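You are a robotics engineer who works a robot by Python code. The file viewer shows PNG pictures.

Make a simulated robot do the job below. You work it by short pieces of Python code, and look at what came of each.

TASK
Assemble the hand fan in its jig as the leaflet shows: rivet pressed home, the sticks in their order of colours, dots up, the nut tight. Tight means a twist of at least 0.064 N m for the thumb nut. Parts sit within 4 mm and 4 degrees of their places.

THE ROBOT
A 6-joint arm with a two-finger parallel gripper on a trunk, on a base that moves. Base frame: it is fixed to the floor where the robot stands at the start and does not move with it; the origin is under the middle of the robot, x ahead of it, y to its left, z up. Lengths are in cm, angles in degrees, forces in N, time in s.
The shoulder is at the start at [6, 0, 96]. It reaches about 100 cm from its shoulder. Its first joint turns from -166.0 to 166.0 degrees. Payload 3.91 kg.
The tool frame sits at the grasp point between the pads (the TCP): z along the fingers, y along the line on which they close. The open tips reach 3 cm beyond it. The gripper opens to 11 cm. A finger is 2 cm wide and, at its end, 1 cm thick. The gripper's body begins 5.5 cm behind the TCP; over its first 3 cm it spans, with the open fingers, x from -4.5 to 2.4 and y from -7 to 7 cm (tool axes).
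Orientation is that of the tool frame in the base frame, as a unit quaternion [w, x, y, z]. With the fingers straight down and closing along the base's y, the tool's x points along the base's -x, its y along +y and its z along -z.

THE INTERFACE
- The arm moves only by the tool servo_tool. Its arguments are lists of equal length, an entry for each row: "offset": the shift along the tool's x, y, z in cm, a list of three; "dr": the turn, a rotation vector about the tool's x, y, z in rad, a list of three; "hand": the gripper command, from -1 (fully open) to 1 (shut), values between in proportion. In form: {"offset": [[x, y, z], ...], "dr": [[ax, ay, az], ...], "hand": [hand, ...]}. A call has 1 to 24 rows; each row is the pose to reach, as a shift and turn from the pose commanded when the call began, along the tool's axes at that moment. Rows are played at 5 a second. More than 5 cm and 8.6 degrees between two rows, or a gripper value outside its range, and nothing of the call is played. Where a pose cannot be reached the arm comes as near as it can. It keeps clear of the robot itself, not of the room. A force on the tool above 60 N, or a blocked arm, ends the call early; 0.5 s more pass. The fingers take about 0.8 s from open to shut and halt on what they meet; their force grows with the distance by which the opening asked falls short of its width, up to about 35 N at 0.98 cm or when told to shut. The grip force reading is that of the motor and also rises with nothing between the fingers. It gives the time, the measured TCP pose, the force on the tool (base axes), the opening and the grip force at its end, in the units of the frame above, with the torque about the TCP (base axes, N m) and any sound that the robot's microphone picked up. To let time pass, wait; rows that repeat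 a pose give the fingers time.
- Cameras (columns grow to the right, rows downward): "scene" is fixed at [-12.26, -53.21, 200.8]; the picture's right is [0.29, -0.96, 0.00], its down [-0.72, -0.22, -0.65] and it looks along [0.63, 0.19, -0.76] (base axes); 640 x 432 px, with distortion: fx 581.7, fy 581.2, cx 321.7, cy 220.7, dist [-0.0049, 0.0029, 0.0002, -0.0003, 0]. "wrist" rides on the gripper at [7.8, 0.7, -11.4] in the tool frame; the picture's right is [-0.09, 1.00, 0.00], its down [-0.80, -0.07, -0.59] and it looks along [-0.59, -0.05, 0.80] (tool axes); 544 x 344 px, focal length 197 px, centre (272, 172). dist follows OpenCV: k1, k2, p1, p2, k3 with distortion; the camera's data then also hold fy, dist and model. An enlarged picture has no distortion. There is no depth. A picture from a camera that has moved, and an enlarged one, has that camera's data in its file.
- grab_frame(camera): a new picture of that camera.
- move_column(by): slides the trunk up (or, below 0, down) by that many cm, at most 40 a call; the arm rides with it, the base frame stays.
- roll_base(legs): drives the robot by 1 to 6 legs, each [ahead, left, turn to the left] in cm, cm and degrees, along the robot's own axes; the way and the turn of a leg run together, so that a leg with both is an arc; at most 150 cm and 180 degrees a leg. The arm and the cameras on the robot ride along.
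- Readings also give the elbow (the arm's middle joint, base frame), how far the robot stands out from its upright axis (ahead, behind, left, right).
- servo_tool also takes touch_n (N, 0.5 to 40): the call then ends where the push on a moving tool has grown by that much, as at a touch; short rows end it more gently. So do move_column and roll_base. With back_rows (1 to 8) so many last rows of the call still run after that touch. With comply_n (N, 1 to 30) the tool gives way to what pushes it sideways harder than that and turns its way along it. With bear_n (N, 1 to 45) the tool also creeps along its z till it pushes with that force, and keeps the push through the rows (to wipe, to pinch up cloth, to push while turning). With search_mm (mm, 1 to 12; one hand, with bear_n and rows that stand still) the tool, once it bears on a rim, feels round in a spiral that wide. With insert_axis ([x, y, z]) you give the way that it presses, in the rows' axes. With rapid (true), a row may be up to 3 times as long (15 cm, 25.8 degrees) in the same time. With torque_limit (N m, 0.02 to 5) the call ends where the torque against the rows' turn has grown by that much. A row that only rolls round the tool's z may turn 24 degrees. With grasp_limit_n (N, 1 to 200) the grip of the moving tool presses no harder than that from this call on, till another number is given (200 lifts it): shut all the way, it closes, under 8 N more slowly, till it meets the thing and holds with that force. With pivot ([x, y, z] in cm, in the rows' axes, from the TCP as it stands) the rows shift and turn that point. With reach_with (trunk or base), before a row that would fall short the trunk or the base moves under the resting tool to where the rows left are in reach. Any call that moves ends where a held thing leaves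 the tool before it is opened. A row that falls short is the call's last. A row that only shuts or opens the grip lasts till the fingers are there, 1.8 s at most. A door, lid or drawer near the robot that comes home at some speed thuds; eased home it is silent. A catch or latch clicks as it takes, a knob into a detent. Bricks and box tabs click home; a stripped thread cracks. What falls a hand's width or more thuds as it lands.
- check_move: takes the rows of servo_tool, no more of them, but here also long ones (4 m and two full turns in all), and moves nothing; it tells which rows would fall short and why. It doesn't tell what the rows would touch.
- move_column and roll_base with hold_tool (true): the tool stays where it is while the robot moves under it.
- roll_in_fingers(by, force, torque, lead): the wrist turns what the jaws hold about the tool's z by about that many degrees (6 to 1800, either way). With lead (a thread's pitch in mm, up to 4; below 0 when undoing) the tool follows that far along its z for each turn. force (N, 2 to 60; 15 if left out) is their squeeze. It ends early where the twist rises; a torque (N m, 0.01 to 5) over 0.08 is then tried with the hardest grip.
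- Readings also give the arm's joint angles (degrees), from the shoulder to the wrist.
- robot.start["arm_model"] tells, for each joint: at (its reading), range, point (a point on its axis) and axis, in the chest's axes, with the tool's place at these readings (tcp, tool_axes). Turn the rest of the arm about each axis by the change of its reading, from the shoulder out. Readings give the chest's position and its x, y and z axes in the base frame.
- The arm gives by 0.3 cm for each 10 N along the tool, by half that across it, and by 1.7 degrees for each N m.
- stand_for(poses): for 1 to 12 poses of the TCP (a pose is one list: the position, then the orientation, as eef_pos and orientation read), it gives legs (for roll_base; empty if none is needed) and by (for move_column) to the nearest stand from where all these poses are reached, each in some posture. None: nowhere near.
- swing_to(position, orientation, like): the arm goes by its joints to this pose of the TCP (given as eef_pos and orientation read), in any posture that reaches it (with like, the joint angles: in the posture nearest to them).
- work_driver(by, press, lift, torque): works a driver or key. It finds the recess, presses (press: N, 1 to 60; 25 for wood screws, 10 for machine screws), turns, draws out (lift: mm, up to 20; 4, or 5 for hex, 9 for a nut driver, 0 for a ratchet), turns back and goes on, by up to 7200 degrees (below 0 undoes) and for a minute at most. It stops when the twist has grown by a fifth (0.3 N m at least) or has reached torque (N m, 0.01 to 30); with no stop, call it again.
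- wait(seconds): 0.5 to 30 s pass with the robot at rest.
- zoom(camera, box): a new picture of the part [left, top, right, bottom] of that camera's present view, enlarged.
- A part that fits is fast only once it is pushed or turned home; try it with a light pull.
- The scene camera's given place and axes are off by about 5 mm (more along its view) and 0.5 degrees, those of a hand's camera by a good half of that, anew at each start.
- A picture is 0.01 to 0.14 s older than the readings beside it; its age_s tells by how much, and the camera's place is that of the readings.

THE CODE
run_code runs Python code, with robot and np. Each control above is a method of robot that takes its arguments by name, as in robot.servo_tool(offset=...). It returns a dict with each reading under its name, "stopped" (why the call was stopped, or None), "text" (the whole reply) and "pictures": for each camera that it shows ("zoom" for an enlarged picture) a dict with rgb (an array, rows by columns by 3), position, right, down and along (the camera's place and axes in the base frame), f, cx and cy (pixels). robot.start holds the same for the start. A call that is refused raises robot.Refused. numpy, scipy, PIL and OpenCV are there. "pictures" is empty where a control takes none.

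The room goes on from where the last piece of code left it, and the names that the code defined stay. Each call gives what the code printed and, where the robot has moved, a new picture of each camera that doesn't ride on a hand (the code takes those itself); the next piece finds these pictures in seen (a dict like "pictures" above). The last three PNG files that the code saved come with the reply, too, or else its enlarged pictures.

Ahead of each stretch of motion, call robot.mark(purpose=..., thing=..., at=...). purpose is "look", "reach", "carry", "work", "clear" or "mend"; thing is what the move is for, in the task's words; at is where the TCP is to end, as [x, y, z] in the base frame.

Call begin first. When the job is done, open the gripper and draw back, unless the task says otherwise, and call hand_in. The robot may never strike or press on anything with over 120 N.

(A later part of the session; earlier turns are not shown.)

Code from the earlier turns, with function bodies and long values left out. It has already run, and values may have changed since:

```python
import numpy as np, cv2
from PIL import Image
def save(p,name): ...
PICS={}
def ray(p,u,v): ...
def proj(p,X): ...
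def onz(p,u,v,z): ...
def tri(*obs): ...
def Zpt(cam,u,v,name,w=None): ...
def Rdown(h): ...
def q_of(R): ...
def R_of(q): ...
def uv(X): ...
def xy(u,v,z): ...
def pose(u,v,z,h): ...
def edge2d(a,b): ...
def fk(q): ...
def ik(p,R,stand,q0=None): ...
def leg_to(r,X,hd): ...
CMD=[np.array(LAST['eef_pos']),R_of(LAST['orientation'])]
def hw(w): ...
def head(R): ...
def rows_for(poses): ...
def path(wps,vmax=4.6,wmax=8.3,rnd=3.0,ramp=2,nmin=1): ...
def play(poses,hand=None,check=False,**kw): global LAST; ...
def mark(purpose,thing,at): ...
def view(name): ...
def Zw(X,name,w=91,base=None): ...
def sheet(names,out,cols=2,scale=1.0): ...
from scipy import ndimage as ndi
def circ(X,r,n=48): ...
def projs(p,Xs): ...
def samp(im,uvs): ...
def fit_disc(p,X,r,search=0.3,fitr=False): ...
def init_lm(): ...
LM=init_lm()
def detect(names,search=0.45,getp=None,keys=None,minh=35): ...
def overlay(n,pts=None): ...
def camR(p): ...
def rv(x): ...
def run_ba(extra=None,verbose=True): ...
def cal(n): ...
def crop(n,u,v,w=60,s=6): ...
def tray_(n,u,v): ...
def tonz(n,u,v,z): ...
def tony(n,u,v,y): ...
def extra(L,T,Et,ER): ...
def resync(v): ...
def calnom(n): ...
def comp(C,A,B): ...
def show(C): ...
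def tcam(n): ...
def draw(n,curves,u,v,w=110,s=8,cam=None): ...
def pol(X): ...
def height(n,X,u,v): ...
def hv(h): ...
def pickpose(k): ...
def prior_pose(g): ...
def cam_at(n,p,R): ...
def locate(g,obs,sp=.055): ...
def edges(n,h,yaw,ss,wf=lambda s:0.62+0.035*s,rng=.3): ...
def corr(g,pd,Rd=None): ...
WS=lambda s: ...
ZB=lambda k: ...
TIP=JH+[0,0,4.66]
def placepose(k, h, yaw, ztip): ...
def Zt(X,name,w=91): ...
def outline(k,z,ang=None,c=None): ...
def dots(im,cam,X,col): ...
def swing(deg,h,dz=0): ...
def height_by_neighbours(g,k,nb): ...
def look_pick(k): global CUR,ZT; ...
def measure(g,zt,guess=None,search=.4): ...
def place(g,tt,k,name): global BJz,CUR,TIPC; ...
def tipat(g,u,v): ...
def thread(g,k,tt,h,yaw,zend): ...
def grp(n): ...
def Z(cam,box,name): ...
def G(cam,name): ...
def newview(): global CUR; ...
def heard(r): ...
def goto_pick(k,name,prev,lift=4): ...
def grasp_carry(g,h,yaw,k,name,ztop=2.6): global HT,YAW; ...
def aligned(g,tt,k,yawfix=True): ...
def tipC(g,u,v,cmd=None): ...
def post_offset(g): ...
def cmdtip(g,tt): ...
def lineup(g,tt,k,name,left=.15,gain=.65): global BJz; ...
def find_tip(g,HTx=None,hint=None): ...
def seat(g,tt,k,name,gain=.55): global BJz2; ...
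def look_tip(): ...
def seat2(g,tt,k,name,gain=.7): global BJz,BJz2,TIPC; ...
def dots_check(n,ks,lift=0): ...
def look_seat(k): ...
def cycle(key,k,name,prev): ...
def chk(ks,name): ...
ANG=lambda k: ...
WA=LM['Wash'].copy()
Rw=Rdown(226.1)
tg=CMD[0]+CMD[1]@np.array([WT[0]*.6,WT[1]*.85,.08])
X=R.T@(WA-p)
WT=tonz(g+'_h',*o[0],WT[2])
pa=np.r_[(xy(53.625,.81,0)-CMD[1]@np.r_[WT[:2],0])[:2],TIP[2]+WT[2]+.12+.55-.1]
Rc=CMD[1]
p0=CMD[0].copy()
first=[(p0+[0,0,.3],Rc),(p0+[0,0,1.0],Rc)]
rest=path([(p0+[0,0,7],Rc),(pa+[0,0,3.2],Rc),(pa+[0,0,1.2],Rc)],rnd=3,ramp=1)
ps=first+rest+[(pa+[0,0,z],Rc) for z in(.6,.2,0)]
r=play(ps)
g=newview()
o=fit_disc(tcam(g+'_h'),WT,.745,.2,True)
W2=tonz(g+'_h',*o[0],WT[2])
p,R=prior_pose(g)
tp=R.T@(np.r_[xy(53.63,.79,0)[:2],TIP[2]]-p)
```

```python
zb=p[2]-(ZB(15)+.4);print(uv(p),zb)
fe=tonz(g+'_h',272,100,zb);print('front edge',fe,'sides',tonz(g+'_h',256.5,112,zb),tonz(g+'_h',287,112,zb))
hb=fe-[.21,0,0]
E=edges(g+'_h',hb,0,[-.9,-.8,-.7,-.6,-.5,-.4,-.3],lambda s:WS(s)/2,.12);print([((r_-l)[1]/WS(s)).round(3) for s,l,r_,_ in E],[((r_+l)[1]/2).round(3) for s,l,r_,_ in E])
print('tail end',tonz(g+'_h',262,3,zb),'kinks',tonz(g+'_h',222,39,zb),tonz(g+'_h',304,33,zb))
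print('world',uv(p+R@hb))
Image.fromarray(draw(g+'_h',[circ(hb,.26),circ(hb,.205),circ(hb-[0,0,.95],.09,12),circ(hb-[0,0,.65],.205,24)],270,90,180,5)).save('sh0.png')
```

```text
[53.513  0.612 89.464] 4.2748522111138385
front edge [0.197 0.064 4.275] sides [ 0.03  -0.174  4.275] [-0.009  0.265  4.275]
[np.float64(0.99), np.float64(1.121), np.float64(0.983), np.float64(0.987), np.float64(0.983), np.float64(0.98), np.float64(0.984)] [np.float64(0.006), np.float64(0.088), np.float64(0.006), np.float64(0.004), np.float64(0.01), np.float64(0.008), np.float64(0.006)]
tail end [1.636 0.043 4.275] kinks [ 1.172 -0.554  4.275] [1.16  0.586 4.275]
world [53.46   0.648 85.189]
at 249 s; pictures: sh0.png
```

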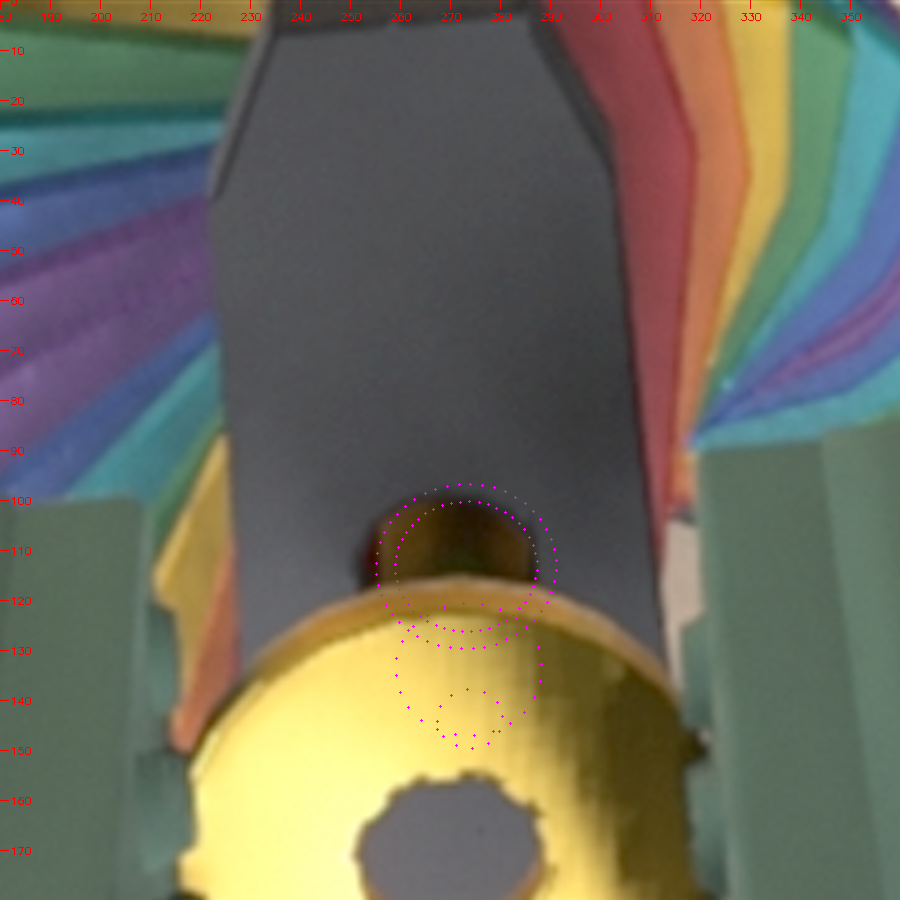

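```python
tg=CMD[0]+CMD[1]@np.array([.05,.025,.42])
mark('carry','washer',tg)
r=play([(tg+[0,0,.18],CMD[1]),(tg,CMD[1])])
g=newview();Zt(WT,g+'_h');p,R=prior_pose(g);print(uv(p))
zt=p[2]-TIP[2]
Image.fromarray(draw(g+'_h',[circ(W2,.26),circ(np.r_[W2[:2],zt+.03],.09,12)],270,150,130,6)).save('sh0.png')
```

```text
t=249.3 n=2 uv=[53.606  0.502 89.1  ] hd=226.1 err=[ 0.005 -0.182  0.109] rot=[-0.105 -0.045 -0.049] F=[0.3, -0.9, 0.0] T=[-0.02, 0.01, 0.01] open=1.28 g=34.7 cz=103.04 []
[53.587  0.522 89.056]
at 249 s; pictures: scene, sh0.png
```

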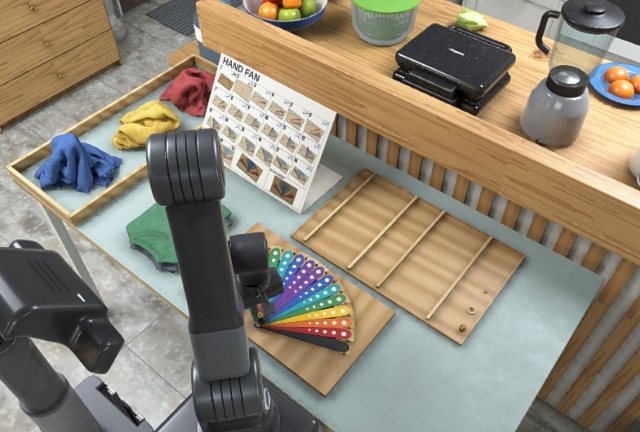

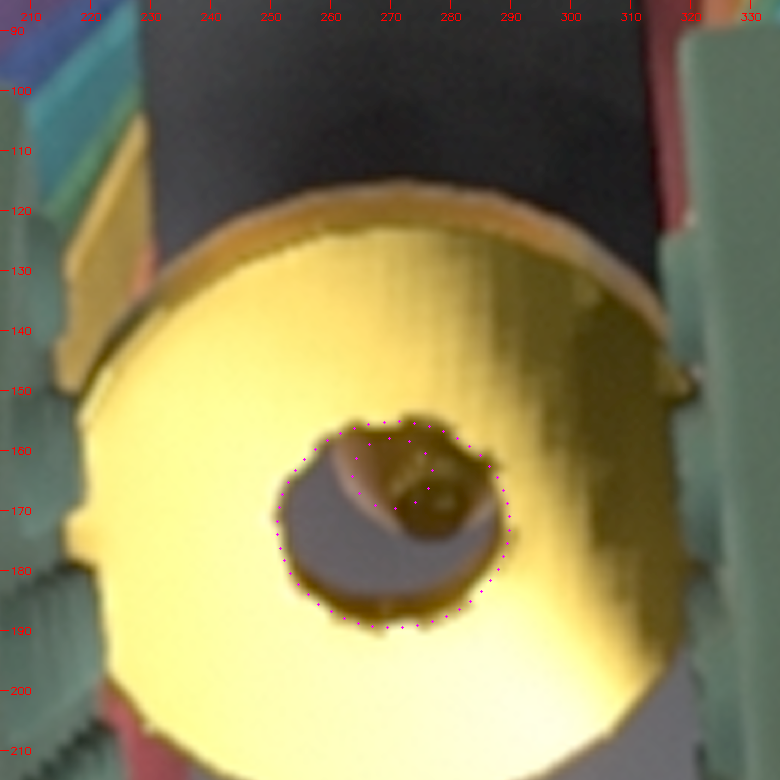

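```python
b=CMD[0]+CMD[1]@np.array([-.045,.055,0]);Rc=CMD[1]
ps=[(b-[0,0,z],Rc) for z in(.08,.28,.55,.8,.95,1.03)]
mark('carry','washer',ps[-1][0])
r=play(ps,touch_n=3)
if r['stopped']: CMD[0]=np.r_[b[:2],max(r['eef_pos'][2]-.07,ps[-1][0][2])];CMD[1]=Rc
g=newview();Zt(WT,g+'_h');p,R=prior_pose(g);print(uv(p),'gap',p[2]-2.82-ZB(15)-.4)
zt=p[2]-TIP[2]
Image.fromarray(draw(g+'_h',[circ(W2,.26),circ(np.r_[W2[:2],zt+.03],.09,12)],270,170,150,5)).save('sh0.png')
```

```text
t=250.8 n=6 uv=[53.568  0.734 88.14 ] hd=226.1 err=[ 0.064 -0.022  0.179] rot=[-0.045  0.105 -0.049] F=[-0.3, 0.0, 0.6] T=[0.01, -0.02, 0.0] open=1.28 g=35.5 cz=103.04 []
[53.451  0.735 88.134] gap 0.12503294590432856
at 251 s; pictures: scene, sh0.png
```

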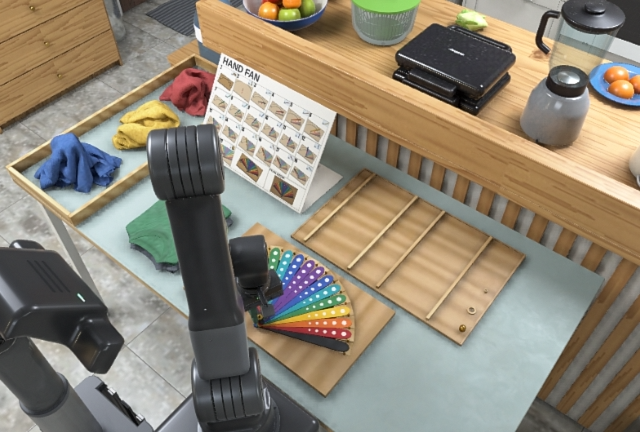

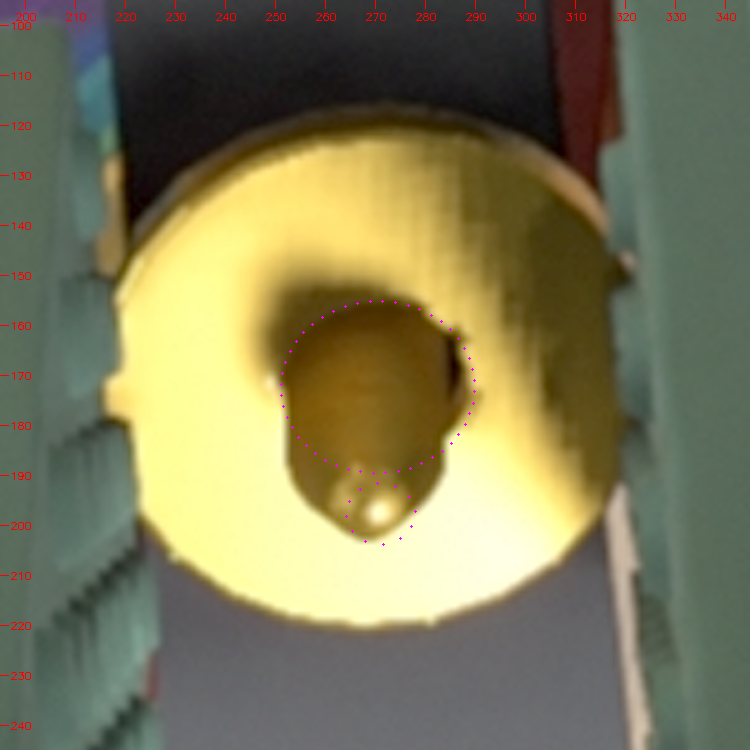

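```python
mark('clear','washer',CMD[0])
r=play([(CMD[0],CMD[1])],hand=hw(2.1))
tg=CMD[0]+[0,0,.55]+CMD[1]@np.array([-.08,-.02,0])
mark('mend','rivet',tg)
r=play([(tg,CMD[1])]*2,hand=[hw(2.1),hw(.75)])
g=newview();Zt([0,0,2.9],g+'_h');p,R=prior_pose(g);print(uv(p))
Image.fromarray(crop(g+'_h',270,160,200,4)).save('sh0.png')
```

```text
t=251.6 n=1 uv=[53.594  0.669 88.09 ] hd=226.1 err=[ 0.064 -0.092  0.129] rot=[-0.045  0.105 -0.049] F=[-0.1, -0.7, 0.5] T=[0.03, 0.0, -0.03] open=2.09 g=0.0 cz=103.04 ['mean force: [0.39, -0.11, -0.01]']
t=252.5 n=2 uv=[53.502  0.74  88.47 ] hd=226.1 err=[-0.066 -0.036 -0.041] rot=[-0.09   0.211 -0.049] F=[0.7, -0.1, -1.1] T=[-0.01, 0.0, 0.01] open=0.78 g=0.0 cz=103.04 []
[53.434  0.753 88.53 ]
at 253 s; pictures: scene, sh0.png
```

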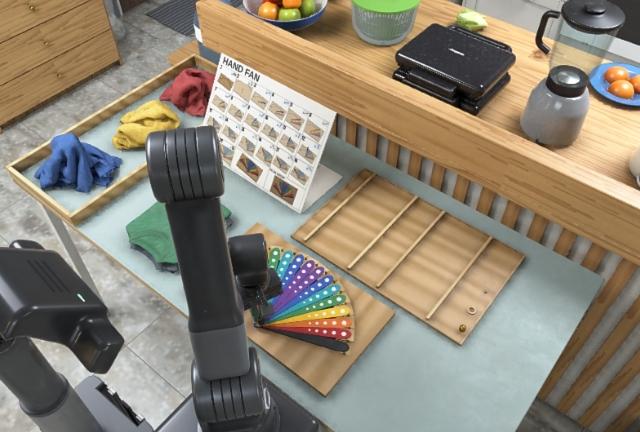

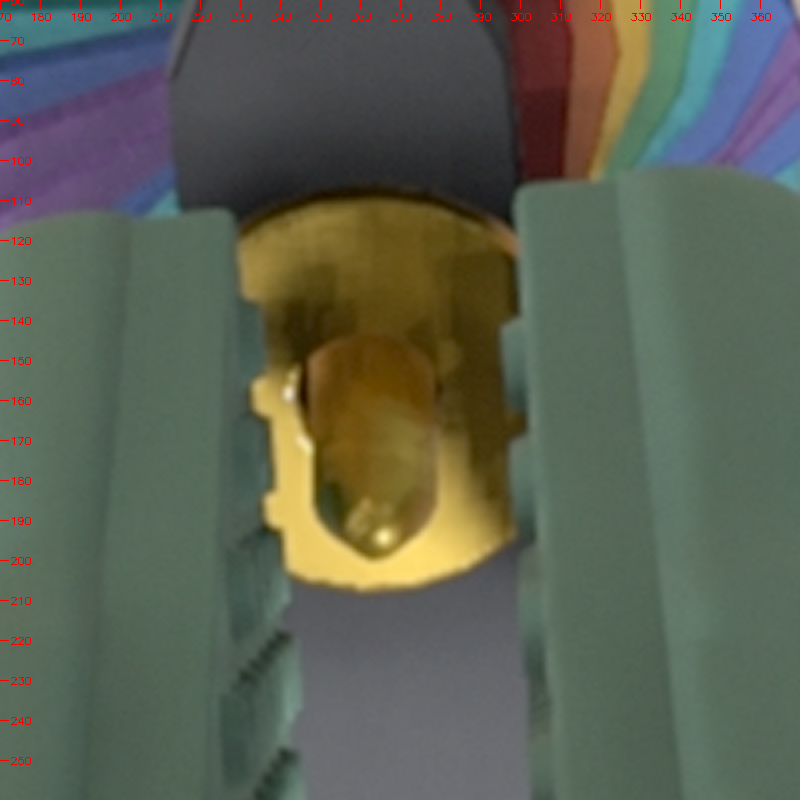

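```python
b=CMD[0].copy();Rc=CMD[1]
ps=[(b-[0,0,z],Rc) for z in(.15,.3,.45,.6,.75,.9,1.05)]
mark('mend','rivet',b-[0,0,.25])
r=play(ps,touch_n=15)
if r['stopped']: CMD[0]=np.r_[b[:2],r['eef_pos'][2]-.1];CMD[1]=Rc
g=newview();Zt([0,0,2.9],g+'_h');p,R=prior_pose(g);print(uv(p))
Image.fromarray(crop(g+'_h',270,160,200,4)).save('sh0.png')
```

```text
STOP/soft: time_s: 254.5
eef_pos: [50.19, -19.08, 88.2]
orientation: [-0.001, -0.391, 0.92, 0.0]
force: [0.4, -0.8, 2.6]
ft_torque: [0.02, -0.03, 0.02]
opening: 0.78
grip_force: 0.0
joint angles: [-47.7, 26.2, 0.0, 130.7, 0.0, 23.2, -19.5]
elbow: [38.86, -17.2, 143.91]
joints allow a turn about the tool's z of: [190.0, -150.0]
trunk travel left (down, up): [-44.6, 9.4]
robot x, y, heading: [20.2, -21.62, -20.9]
stands out: [33.1, 28.0, 28.0, 28.0]
chest position: [20.23, -21.64, 103.03]
chest axes: [[0.9328, -0.3603, -0.0002], [0.3603, 0.9328, -0.0006], [0.0004, 0.0005, 1.0]]
stopped in row 7: the force on the tool changed by as much as was asked; the commanded pose now lies on the row's line, as far along as the tool got
t=254.5 n=7 uv=[53.691  0.642 88.2  ] hd=226.1 err=[0. 0. 0.] rot=[-0.045  0.105 -0.049] F=[0.4, -0.8, 2.6] T=[0.02, -0.03, 0.02] open=0.78 g=0.0 cz=103.03 ["stopped in row 7: the force on the tool changed by as much as was asked; the commanded pose now lies on the row's line, as far along as the tool got"]
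[53.603  0.695 88.196]
at 255 s; pictures: scene, sh0.png
```

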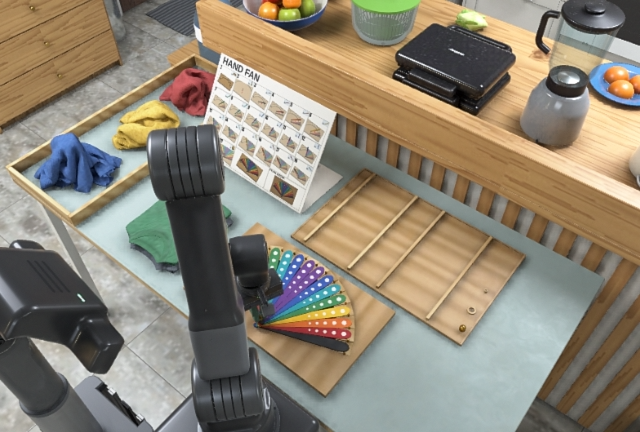

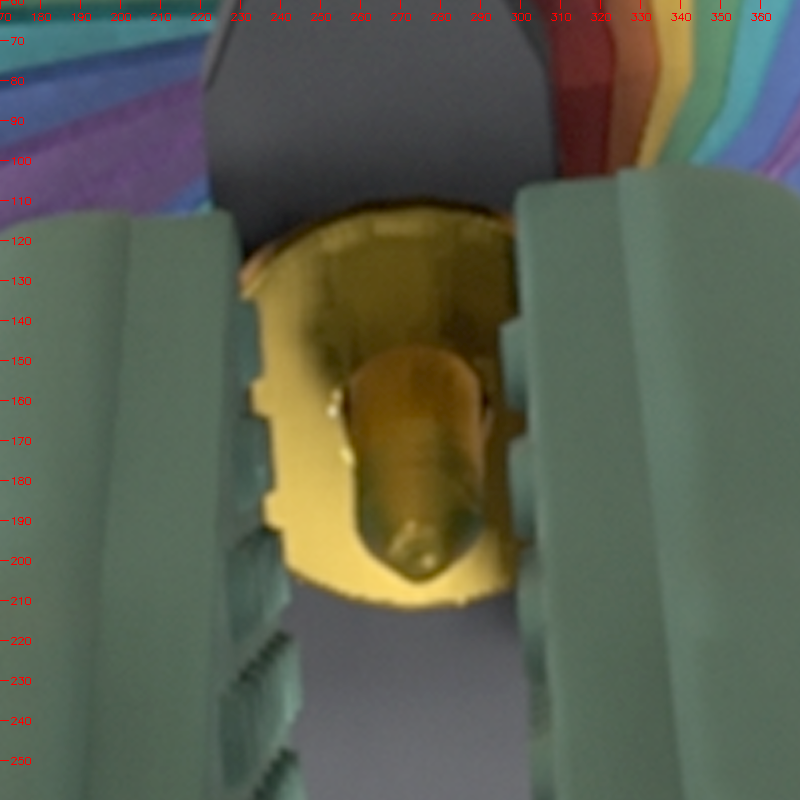

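```python
print(tonz(g+'_h',274,198,p[2]-TIP[2]+.03))
tg=CMD[0]+[0,0,.33]+CMD[1]@np.array([0,.04,0])
mark('mend','rivet',tg)
r=play([(tg,CMD[1])])
g=newview();Zt([0,0,2.9],g+'_h');p,R=prior_pose(g);print(uv(p))
Image.fromarray(draw(g+'_h',[np.array([[x,0,p[2]-TIP[2]] for x in np.arange(-.4,.41,.1)])],270,160,200,4)).save('sh0.png')
```

```text
[0.057 0.056 2.086]
t=255.1 n=1 uv=[53.569  0.788 88.47 ] hd=226.1 err=[ 0.043 -0.044  0.04 ] rot=[-0.09   0.211 -0.049] F=[0.6, 0.1, 0.2] T=[-0.01, 0.0, 0.03] open=0.78 g=0.1 cz=103.04 []
[53.495  0.775 88.457]
at 255 s; pictures: scene, sh0.png
```

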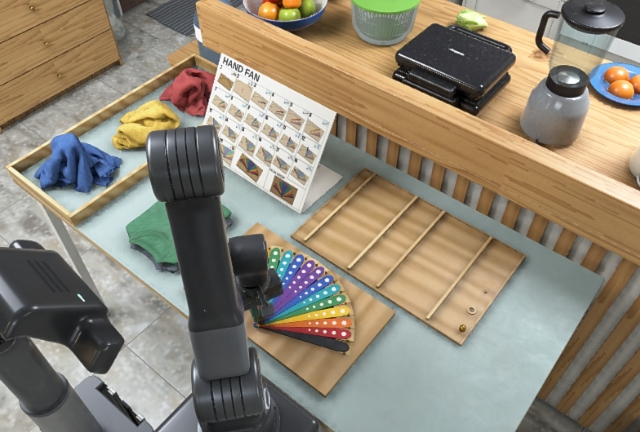

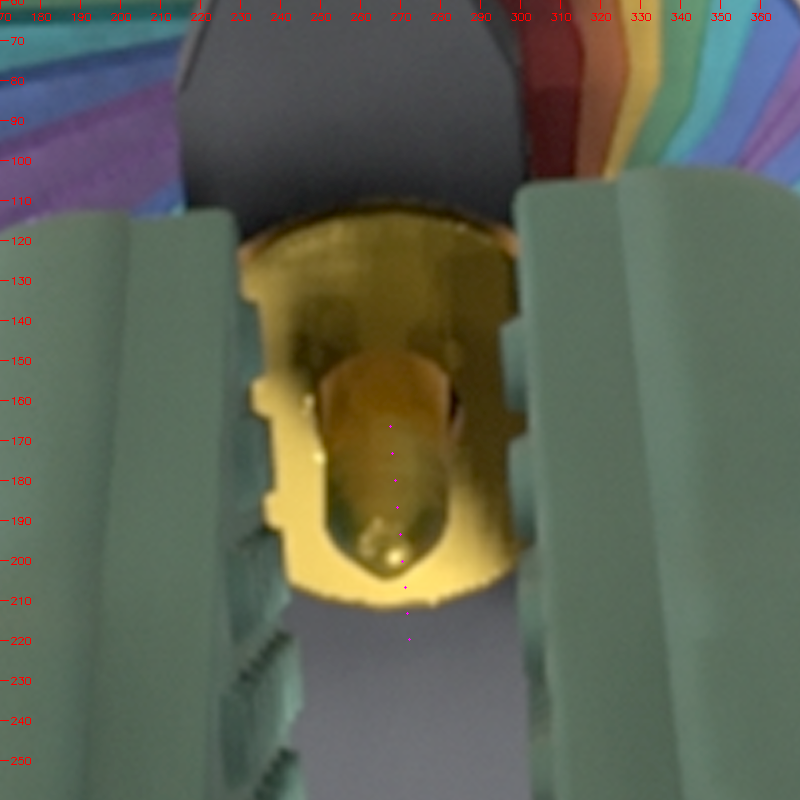

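```python
mark('mend','rivet',CMD[0])
r=play([(CMD[0],CMD[1])],hand=1.0)
b=CMD[0].copy();Rc=CMD[1]
ps=[(b-[0,0,z],Rc) for z in(.12,.24,.36,.48,.6,.72,.84)]
r=play(ps,touch_n=15)
if r['stopped']: CMD[0]=np.r_[b[:2],r['eef_pos'][2]-.08];CMD[1]=Rc
g=newview();Zt([0,0,2.9],g+'_h');p,R=prior_pose(g);print(uv(p))
Image.fromarray(crop(g+'_h',270,160,200,3)).save('sh0.png')
```

```text
t=255.8 n=1 uv=[53.649  0.83  88.48 ] hd=226.2 err=[ 0.133 -0.034  0.05 ] rot=[-0.256  0.016  0.056] F=[0.4, -1.4, 0.4] T=[-0.05, -0.05, 0.01] open=0.26 g=35.1 cz=103.04 ['mean force: [0.55, -0.71, 0.14]', 'heard: snap']
STOP/soft: time_s: 257.3
eef_pos: [50.24, -18.89, 88.46]
orientation: [-0.002, -0.392, 0.92, -0.001]
force: [-0.2, -1.8, 0.2]
ft_torque: [-0.09, -0.06, 0.01]
opening: 0.26
grip_force: 35.2
joint angles: [-48.0, 25.6, 0.0, 130.7, -0.3, 24.0, -18.9]
elbow: [38.55, -17.42, 144.02]
joints allow a turn about the tool's z of: [190.0, -150.0]
trunk travel left (down, up): [-44.6, 9.4]
robot x, y, heading: [20.19, -21.62, -20.9]
stands out: [33.0, 28.0, 28.0, 28.0]
chest position: [20.21, -21.65, 103.03]
chest axes: [[0.9329, -0.3602, -0.0001], [0.3602, 0.9329, -0.0005], [0.0003, 0.0004, 1.0]]
stopped in row 5: the force on the tool changed by as much as was asked; the commanded pose now lies on the row's line, as far along as the tool got
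t=257.3 n=7 uv=[53.667  0.837 88.46 ] hd=226.2 err=[0. 0. 0.] rot=[-0.195  0.166  0.056] F=[-0.2, -1.8, 0.2] T=[-0.09, -0.06, 0.01] open=0.26 g=35.2 cz=103.03 ["stopped in row 5: the force on the tool changed by as much as was asked; the commanded pose now lies on the row's line, as far along as the tool got"]
[53.572  0.832 88.459]
at 257 s; pictures: scene, sh0.png
```

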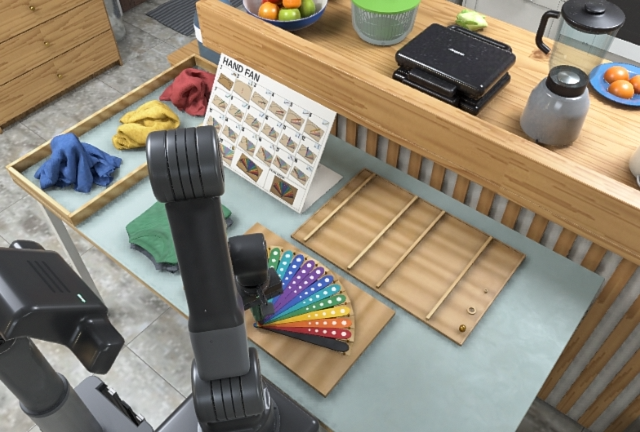

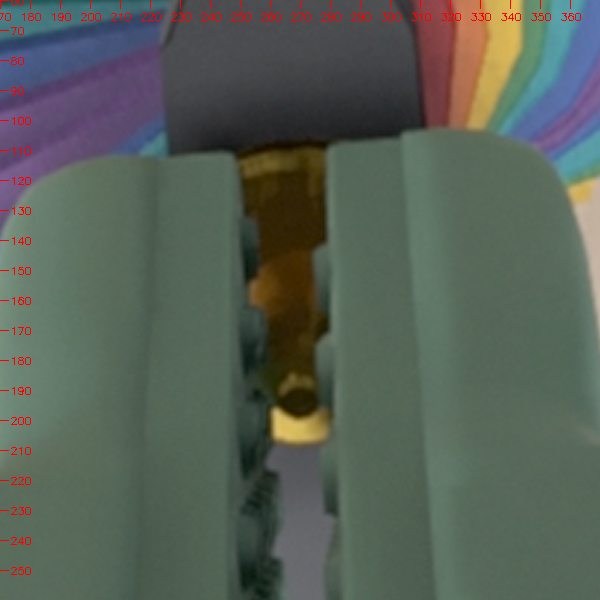

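```python
NT=LM['Ntop'].copy()
mark('clear','rivet',CMD[0])
r=play([(CMD[0],CMD[1])],hand=hw(2.7));print(heard(r))
tg=np.r_[NT[:2],NT[2]-1.2+3+1.0]-np.array([0.02,-0.12,.05])
mark('reach','thumb nut',tg)
ps=path([(CMD[0]+[0,0,3.5],CMD[1]),(tg+[0,0,4.5],Rw),(tg+[0,0,1.0],Rw)],rnd=3,ramp=1)+[(tg+[0,0,z],Rw) for z in(.5,.15,0)]
r=play(ps)
g=newview();p,R=prior_pose(g);X=R.T@(NT-p);Zt(X+[0,0,.7],g+'_h');print(uv(p),X)
Image.fromarray(draw(g+'_h',[circ(X,.3,16),circ(X+[0,0,.55],.8),circ(X+[0,0,1.45],.8)],270,170,190,5)).save('sh0.png')
```

```text
t=258.1 n=1 uv=[53.595  0.83  88.44 ] hd=226.2 err=[ 0.083 -0.014  0.06 ] rot=[-0.301  0.121  0.056] F=[0.2, -0.8, 0.3] T=[0.02, -0.03, 0.07] open=2.67 g=0.1 cz=103.04 ['mean force: [0.15, -0.74, 0.55]']
[]
t=262.5 n=16 uv=[ 82.816 -36.325  84.73 ] hd=226.1 err=[ 0.1   -0.074 -0.06 ] rot=[ 0.211  0.09  -0.049] F=[0.3, -0.4, -0.3] T=[-0.02, 0.02, 0.0] open=2.67 g=0.0 cz=102.97 []
[ 82.784 -36.394  84.751] [0.015 0.011 2.712]
at 262 s; pictures: scene, sh0.png
```

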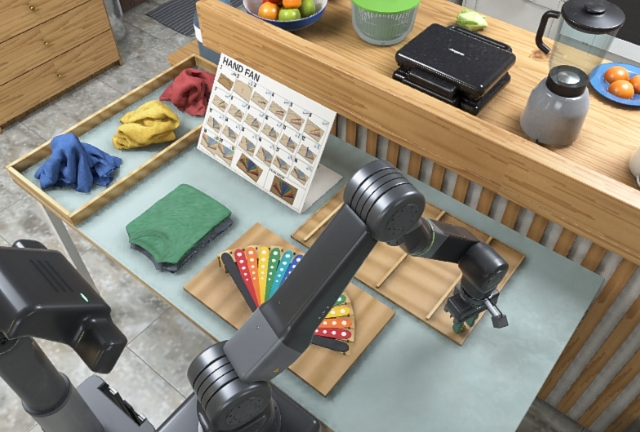

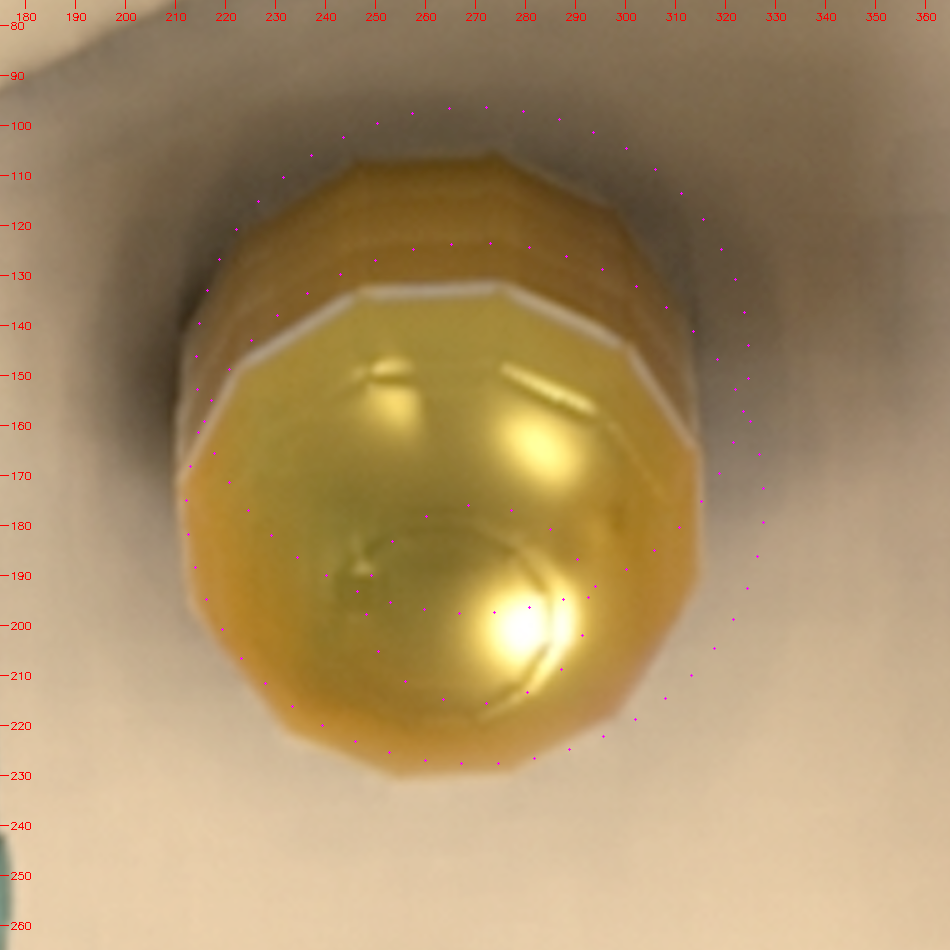

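```python
n=g+'_h';top=tonz(n,265.5,199,X[2]);print('top',top)
def tonx(n,u,v,x):
    o,d=tray_(n,u,v);return o+d*(x-o[0])/d[0]
for z in (3.1,3.2,3.3):
    a,b=tonz(n,211.5,182,z),tonz(n,315.3,177,z);print(z,a,b,(b-a)[1],(a+b)/2,'front',tonz(n,261.5,132.5,z))
for xf in (.64,.68,.72): print(xf,tonx(n,261.5,132.5,xf),tonx(n,260,106.3,xf))
# tray floor from the earlier views
print('w5',[uv(onz(cal('w5_nut'),u,v,80.6)) for u,v in((263,56),(290,50),(312,58),(240,72))], uv(NT))
```

```text
top [-0.023 -0.058  2.712]
3.1 [ 0.095 -0.791  3.1  ] [0.047 0.635 3.1  ] 1.4255227167062618 [ 0.071 -0.078  3.1  ] front [ 0.769 -0.043  3.1  ]
3.2 [ 0.044 -0.799  3.2  ] [-0.005  0.636  3.2  ] 1.4354088191282661 [ 0.019 -0.082  3.2  ] front [ 0.722 -0.047  3.2  ]
3.3 [-0.007 -0.808  3.3  ] [-0.057  0.637  3.3  ] 1.4452949215502704 [-0.032 -0.085  3.3  ] front [ 0.675 -0.051  3.3  ]
0.64 [ 0.64  -0.053  3.376] [ 0.64  -0.072  4.242]
0.68 [ 0.68 -0.05  3.29] [ 0.68  -0.068  4.151]
0.72 [ 0.72  -0.047  3.204] [ 0.72  -0.065  4.06 ]
w5 [array([ 83.011, -37.104,  80.6  ]), array([ 82.646, -37.157,  80.6  ]), array([ 82.323, -37.018,  80.6  ]), array([ 83.306, -36.903,  80.6  ])] [ 82.759 -36.397  82.04 ]
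at 262 s; pictures: none, as the robot has not moved
```

```python
tg=CMD[0]+CMD[1]@np.array([-.02,-.05,.85])
mark('reach','thumb nut',tg)
r=play([(tg+[0,0,.35],CMD[1]),(tg,CMD[1])],hand=[hw(2.4),hw(2.2)])
r=play([(CMD[0],CMD[1])],hand=1.0,grasp_limit_n=10)
g=newview();Zt([0,0,2.5],g+'_h');p,R=prior_pose(g);print(uv(p))
NZ=p[2]-NT[2];print('top z tool',NZ)
Image.fromarray(draw(g+'_h',[circ([0,0,NZ],.3,16),circ([0,0,NZ+.56],.72),circ([0,0,NZ+1.4],.72)],270,170,190,5)).save('sh0.png')
```

```text
t=263.3 n=2 uv=[ 82.773 -36.353  84.   ] hd=226.2 err=[-0.    -0.064  0.06 ] rot=[0.271 0.24  0.056] F=[0.7, 0.0, -0.6] T=[0.04, 0.0, 0.0] open=2.15 g=0.2 cz=102.97 []
t=264.3 n=1 uv=[ 82.794 -36.324  84.04 ] hd=226.2 err=[ 0.03  -0.044  0.1  ] rot=[-0.135  0.316  0.056] F=[-0.2, -0.3, -0.5] T=[0.03, 0.01, 0.0] open=1.46 g=6.0 cz=102.97 ['mean force: [-0.17, -0.06, -0.14]']
[ 82.74  -36.355  84.01 ]
top z tool 1.970559235900609
at 264 s; pictures: scene, sh0.png
```

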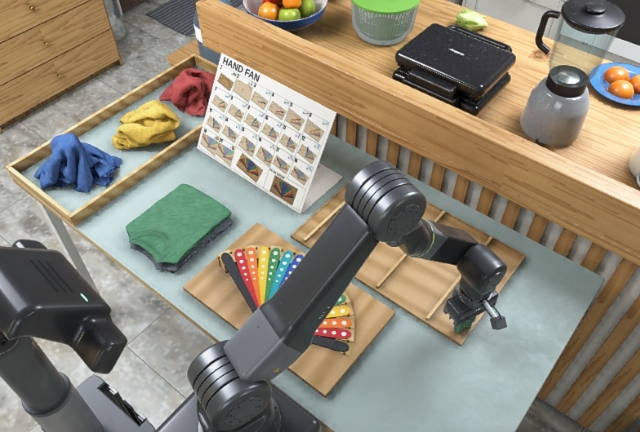

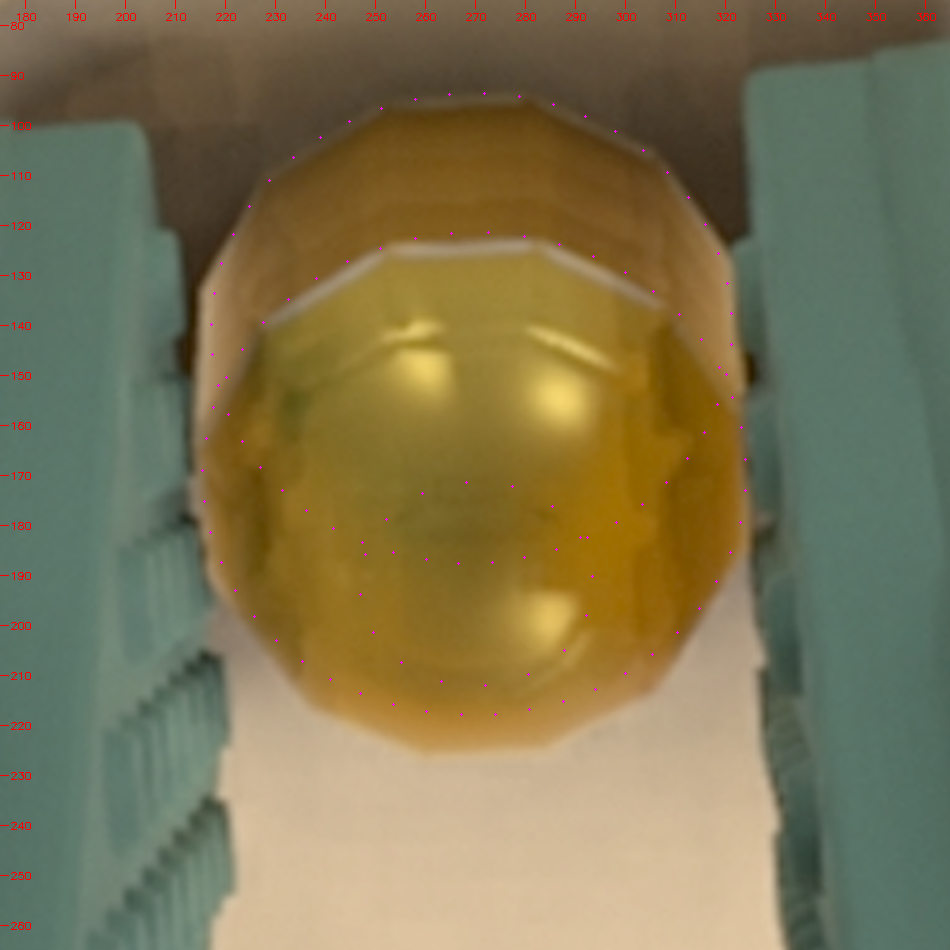

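```python
NB=NZ+1.4;NX=np.array([-.02,0,0])
Rc=CMD[1];pa=np.r_[(xy(53.6,.81,0)-Rc@NX)[:2],TIP[2]+NB+1.8-.08]
p0=CMD[0].copy();first=[(p0,Rc),(p0+[0,0,.6],Rc)]
CMD[0]=first[-1][0];rest=path([(p0+[0,0,8],Rc),(pa+[0,0,2.6],Rc),(pa+[0,0,1.0],Rc)],rnd=3,ramp=1);CMD[0]=p0
ps=first+rest+[(pa+[0,0,z],Rc) for z in(.5,.15,0)]
mark('carry','thumb nut',pa)
r=play(ps)
g=newview();Zt([0,0,4.2],g+'_h');p,R=prior_pose(g);print(uv(p))
zt=p[2]-TIP[2]
Image.fromarray(draw(g+'_h',[circ(NX+[0,0,NB],.72),circ(NX+[0,0,zt+.03],.09,12),circ(NX+[0,0,zt+.92],.745)],270,140,220,4)).save('sh0.png')
```

```text
t=268.8 n=18 uv=[53.565  0.851 91.19 ] hd=226.2 err=[-0.003  0.065 -0.04 ] rot=[-0.195  0.166  0.056] F=[0.0, -0.4, -0.6] T=[-0.01, -0.04, 0.02] open=1.46 g=6.0 cz=103.04 []
[53.511  0.772 91.225]
at 269 s; pictures: scene, sh0.png
```

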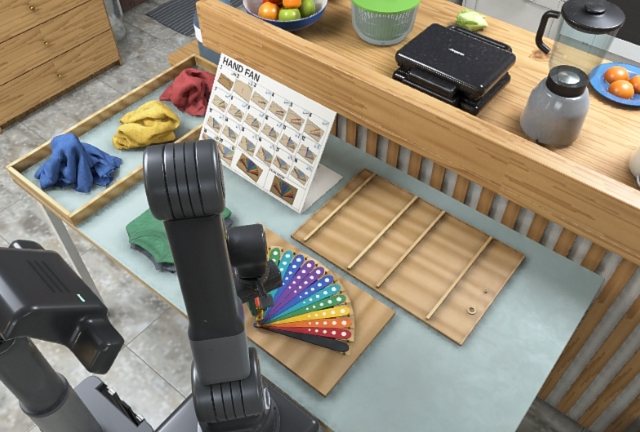

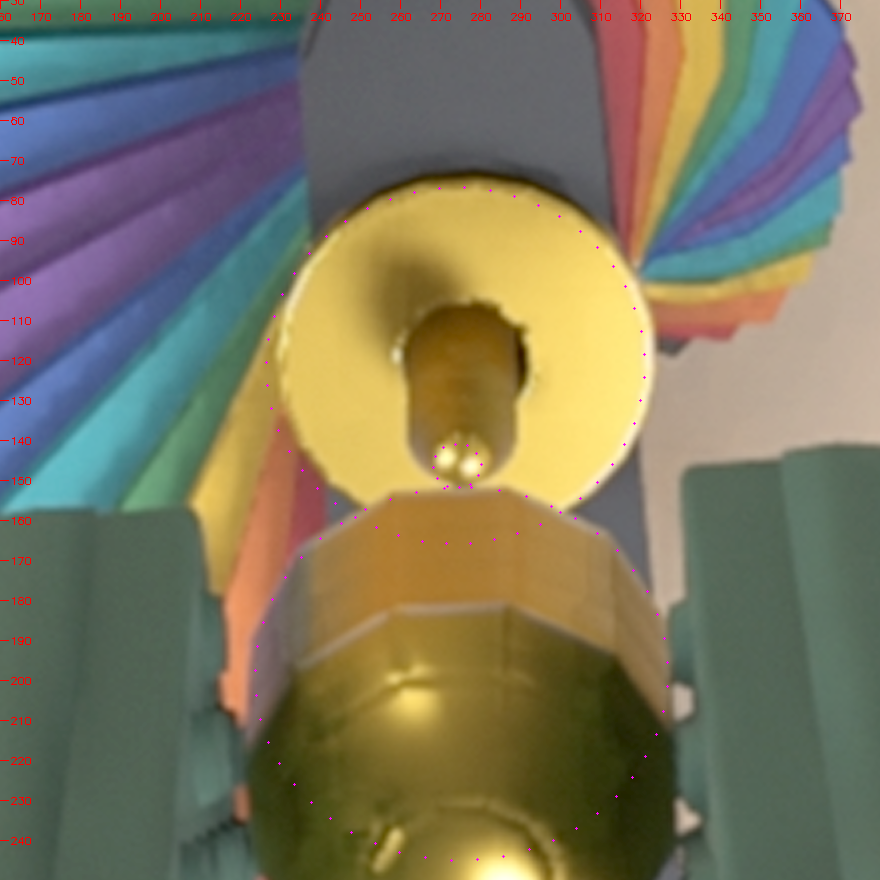

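```python
GREF=g;pref,Rref=p,R
TT=tonz(g+'_h',275,144.8,zt+.03);print('tip',TT)
Zt([1.2,0,zt+1.0],g+'_t')
ZBL=TIP[2]-1.03
def ortho(n,z,xr=(.75,1.95),yr=(-.9,.9),res=.005):
    xs=np.arange(xr[0],xr[1],res);ys=np.arange(yr[0],yr[1],res);X_,Y_=np.meshgrid(xs,ys,indexing='ij')
    P=projs(tcam(n),np.c_[X_.ravel(),Y_.ravel(),np.full(X_.size,z)])
    return samp(np.asarray(PICS[n]['rgb']).astype(np.float32),P).reshape(len(xs),len(ys),3).astype(np.float32)
def tail(g):
    """black tail's outline in the tool frame: end x, middle y, width"""
    p,R=prior_pose(g);z=p[2]-ZBL
    E=edges(g+'_t',np.array([0,0,z]),0,[-1.05,-1.0,-.95,-.9,-.85,-.8],lambda s:WS(s)/2,.22)
    y=np.median([(l+r_)[1]/2 for s,l,r_,_ in E]);w=np.median([(r_-l)[1]/WS(s) for s,l,r_,_ in E])
    xs=np.arange(1.3,2.3,.004);im=ndi.gaussian_filter(np.asarray(PICS[g+'_t']['rgb']).astype(float),(.7,.7,0))
    c=np.mean([samp(im,projs(tcam(g+'_t'),np.c_[xs,np.full(len(xs),y+d),np.full(len(xs),z)])) for d in np.arange(-.2,.21,.04)],0)
    gr=np.linalg.norm(c[6:]-c[:-6],axis=1);pk=[(round(xs[i+3],3),round(gr[i])) for i in range(5,len(gr)-5) if gr[i]==gr[i-5:i+6].max() and gr[i]>4]
    print('  tail y',round(y,3),'w',round(w,3),'x peaks',pk,'z',round(z,2));return y,pk
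tail(g)
b=CMD[0]+CMD[1]@np.array([.015,.005,0]);Rc=CMD[1];D=p[2]-NB-TIP[2]-.15
ps=[(b-[0,0,D*f],Rc) for f in(.25,.52,.76,.92,1)]
mark('carry','thumb nut',ps[-1][0])
r=play(ps)
g=newview();p,R=prior_pose(g);print(uv(p));Zt([1.2,0,p[2]-ZBL],g+'_t');tail(g)
sheet([GREF+'_t',g+'_t'],'sh0.png')
```

```text
tip [0.005 0.014 5.116]
  tail y 0.078 w 0.997 x peaks [(np.float64(1.688), 31), (np.float64(1.816), 24), (np.float64(1.896), 21), (np.float64(2.176), 6)] z 6.12
t=270.3 n=5 uv=[53.6    0.736 89.73 ] hd=226.2 err=[ 0.001 -0.047  0.065] rot=[-0.195  0.166  0.056] F=[-0.3, -1.0, -0.1] T=[0.02, -0.03, 0.0] open=1.46 g=6.0 cz=103.04 []
[53.533  0.701 89.68 ]
  tail y 0.079 w 0.992 x peaks [(np.float64(1.628), 24), (np.float64(1.768), 32), (np.float64(1.864), 21), (np.float64(2.128), 5)] z 4.57
at 270 s; pictures: scene, sh0.png
```

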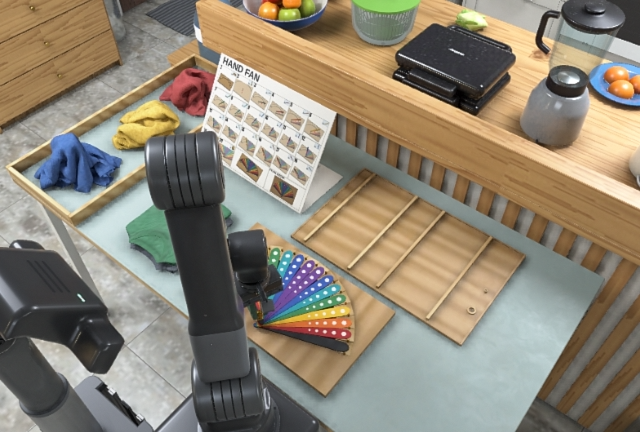

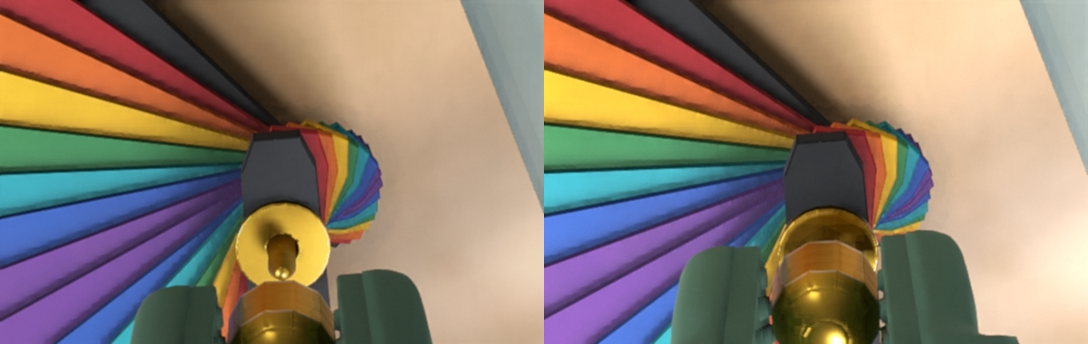

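```python
b=CMD[0].copy();Rc=CMD[1]
ps=[(b-[0,0,z],Rc) for z in np.arange(.1,1.25,.1)]
mark('carry','thumb nut',b-[0,0,.6])
r=play(ps,touch_n=3)
if r['stopped']: CMD[0]=np.r_[b[:2],r['eef_pos'][2]-.05];CMD[1]=Rc
g=newview();p,R=prior_pose(g);print(uv(p),'nut bottom below tip',TIP[2]-(p[2]-NB));Zt([1.2,0,p[2]-ZBL],g+'_t');tail(g)
Image.fromarray(draw(g+'_t',[circ(NX+[0,0,NB],.72),circ(NX+[0,0,NB-.84],.72)],275,230,220,4)).save('sh0.png')
```

```text
STOP/soft: time_s: 272.2
eef_pos: [50.15, -18.88, 89.07]
orientation: [-0.002, -0.392, 0.92, -0.001]
force: [-1.1, -0.5, 1.7]
ft_torque: [0.0, -0.04, -0.02]
opening: 1.46
grip_force: 6.0
joint angles: [-47.9, 24.1, 0.0, 130.4, -0.1, 25.7, -19.2]
elbow: [37.17, -17.9, 144.44]
joints allow a turn about the tool's z of: [190.0, -150.0]
trunk travel left (down, up): [-44.5, 9.5]
robot x, y, heading: [20.19, -21.62, -20.9]
stands out: [33.0, 28.0, 28.0, 28.0]
chest position: [20.2, -21.61, 103.05]
chest axes: [[0.9329, -0.3603, -0.0001], [0.3603, 0.9329, -0.0006], [0.0003, 0.0005, 1.0]]
heard: pop
stopped in row 7: the force on the tool changed by as much as was asked; the commanded pose now lies on the row's line, as far along as the tool got
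t=272.2 n=12 uv=[53.58   0.814 89.07 ] hd=226.2 err=[0. 0. 0.] rot=[-0.195  0.166  0.056] F=[-1.1, -0.5, 1.7] T=[0.0, -0.04, -0.02] open=1.46 g=6.0 cz=103.05 ['heard: pop', "stopped in row 7: the force on the tool changed by as much as was asked; the commanded pose now lies on the row's line, as far along as the tool got"]
[53.532  0.78  89.168] nut bottom below tip 0.34154931303859826
  tail y 0.115 w 1.107 x peaks [(np.float64(1.692), 24), (np.float64(1.836), 34), (np.float64(1.94), 25), (np.float64(2.192), 6)] z 4.06
at 272 s; pictures: scene, sh0.png
```

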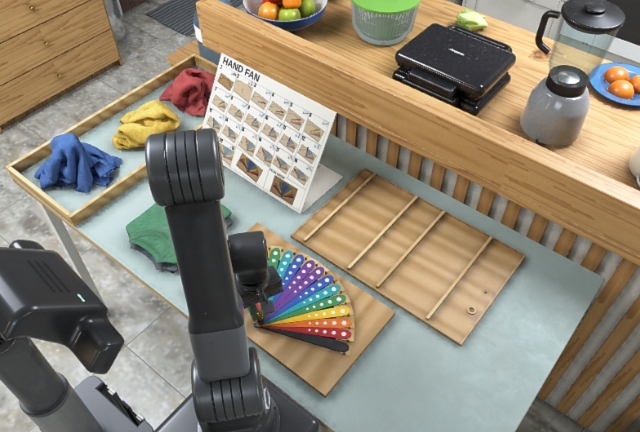

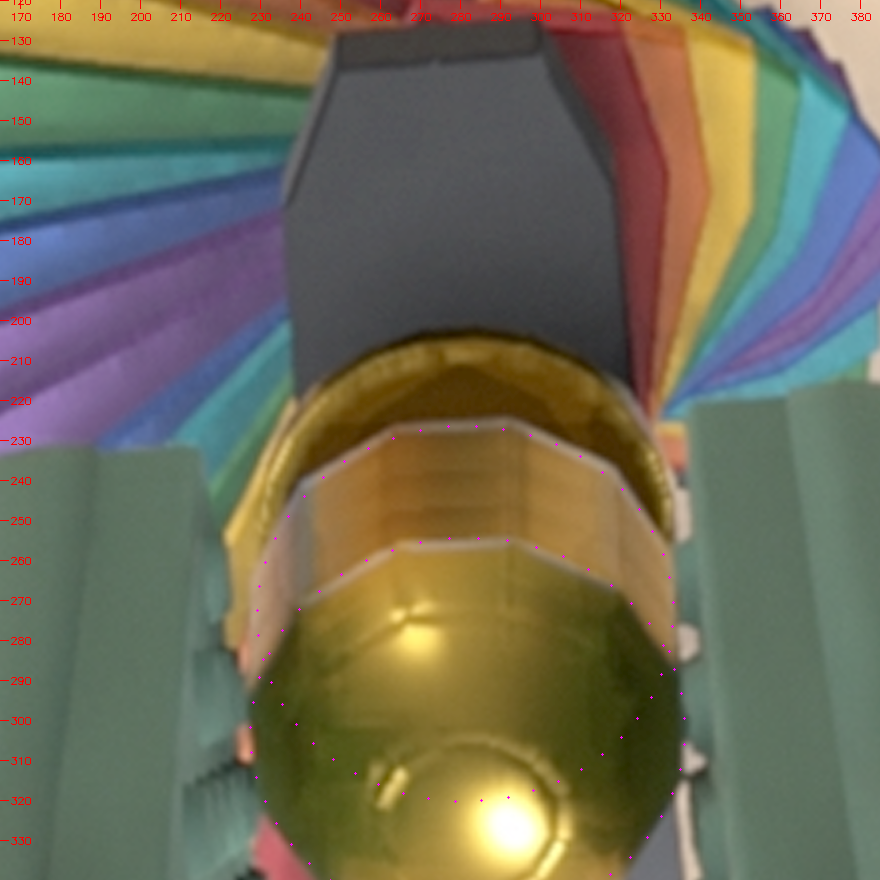

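```python
mark('mend','rivet',CMD[0])
r=play([(CMD[0],CMD[1])]*2,hand=1.0,grasp_limit_n=20)
b=CMD[0].copy();Rc=CMD[1]
ps=[(b-[0,0,z],Rc) for z in np.arange(.1,.85,.1)]
r=play(ps,touch_n=10)
if r['stopped']: CMD[0]=np.r_[b[:2],r['eef_pos'][2]-.08];CMD[1]=Rc
g=newview();p,R=prior_pose(g);print(uv(p),'nut bottom below tip',TIP[2]-(p[2]-NB));Zt([1.2,0,p[2]-ZBL],g+'_t');tail(g)
Image.fromarray(draw(g+'_t',[circ(NX+[0,0,NB],.72),circ(NX+[0,0,NB-.84],.72)],275,230,220,4)).save('sh0.png')
```

```text
t=272.6 n=2 uv=[53.641  0.795 89.07 ] hd=226.2 err=[ 0.061 -0.007  0.05 ] rot=[-0.135  0.316  0.056] F=[-0.3, 1.2, 1.0] T=[0.02, 0.04, -0.01] open=1.39 g=18.7 cz=103.04 ['mean force: [-0.19, -0.28, 0.78]']
t=274.5 n=8 uv=[53.55   0.727 88.78 ] hd=226.1 err=[-0.049 -0.037  0.56 ] rot=[-0.15   0.061 -0.049] F=[1.1, 0.4, 8.6] T=[0.0, -0.02, 0.01] open=1.38 g=17.2 cz=103.05 []
[53.478  0.71  88.703] nut bottom below tip 0.8065043921402832
  tail y 0.06 w 1.137 x peaks [(np.float64(1.628), 22), (np.float64(1.78), 32), (np.float64(1.896), 25)] z 3.59
at 275 s; pictures: scene, sh0.png
```

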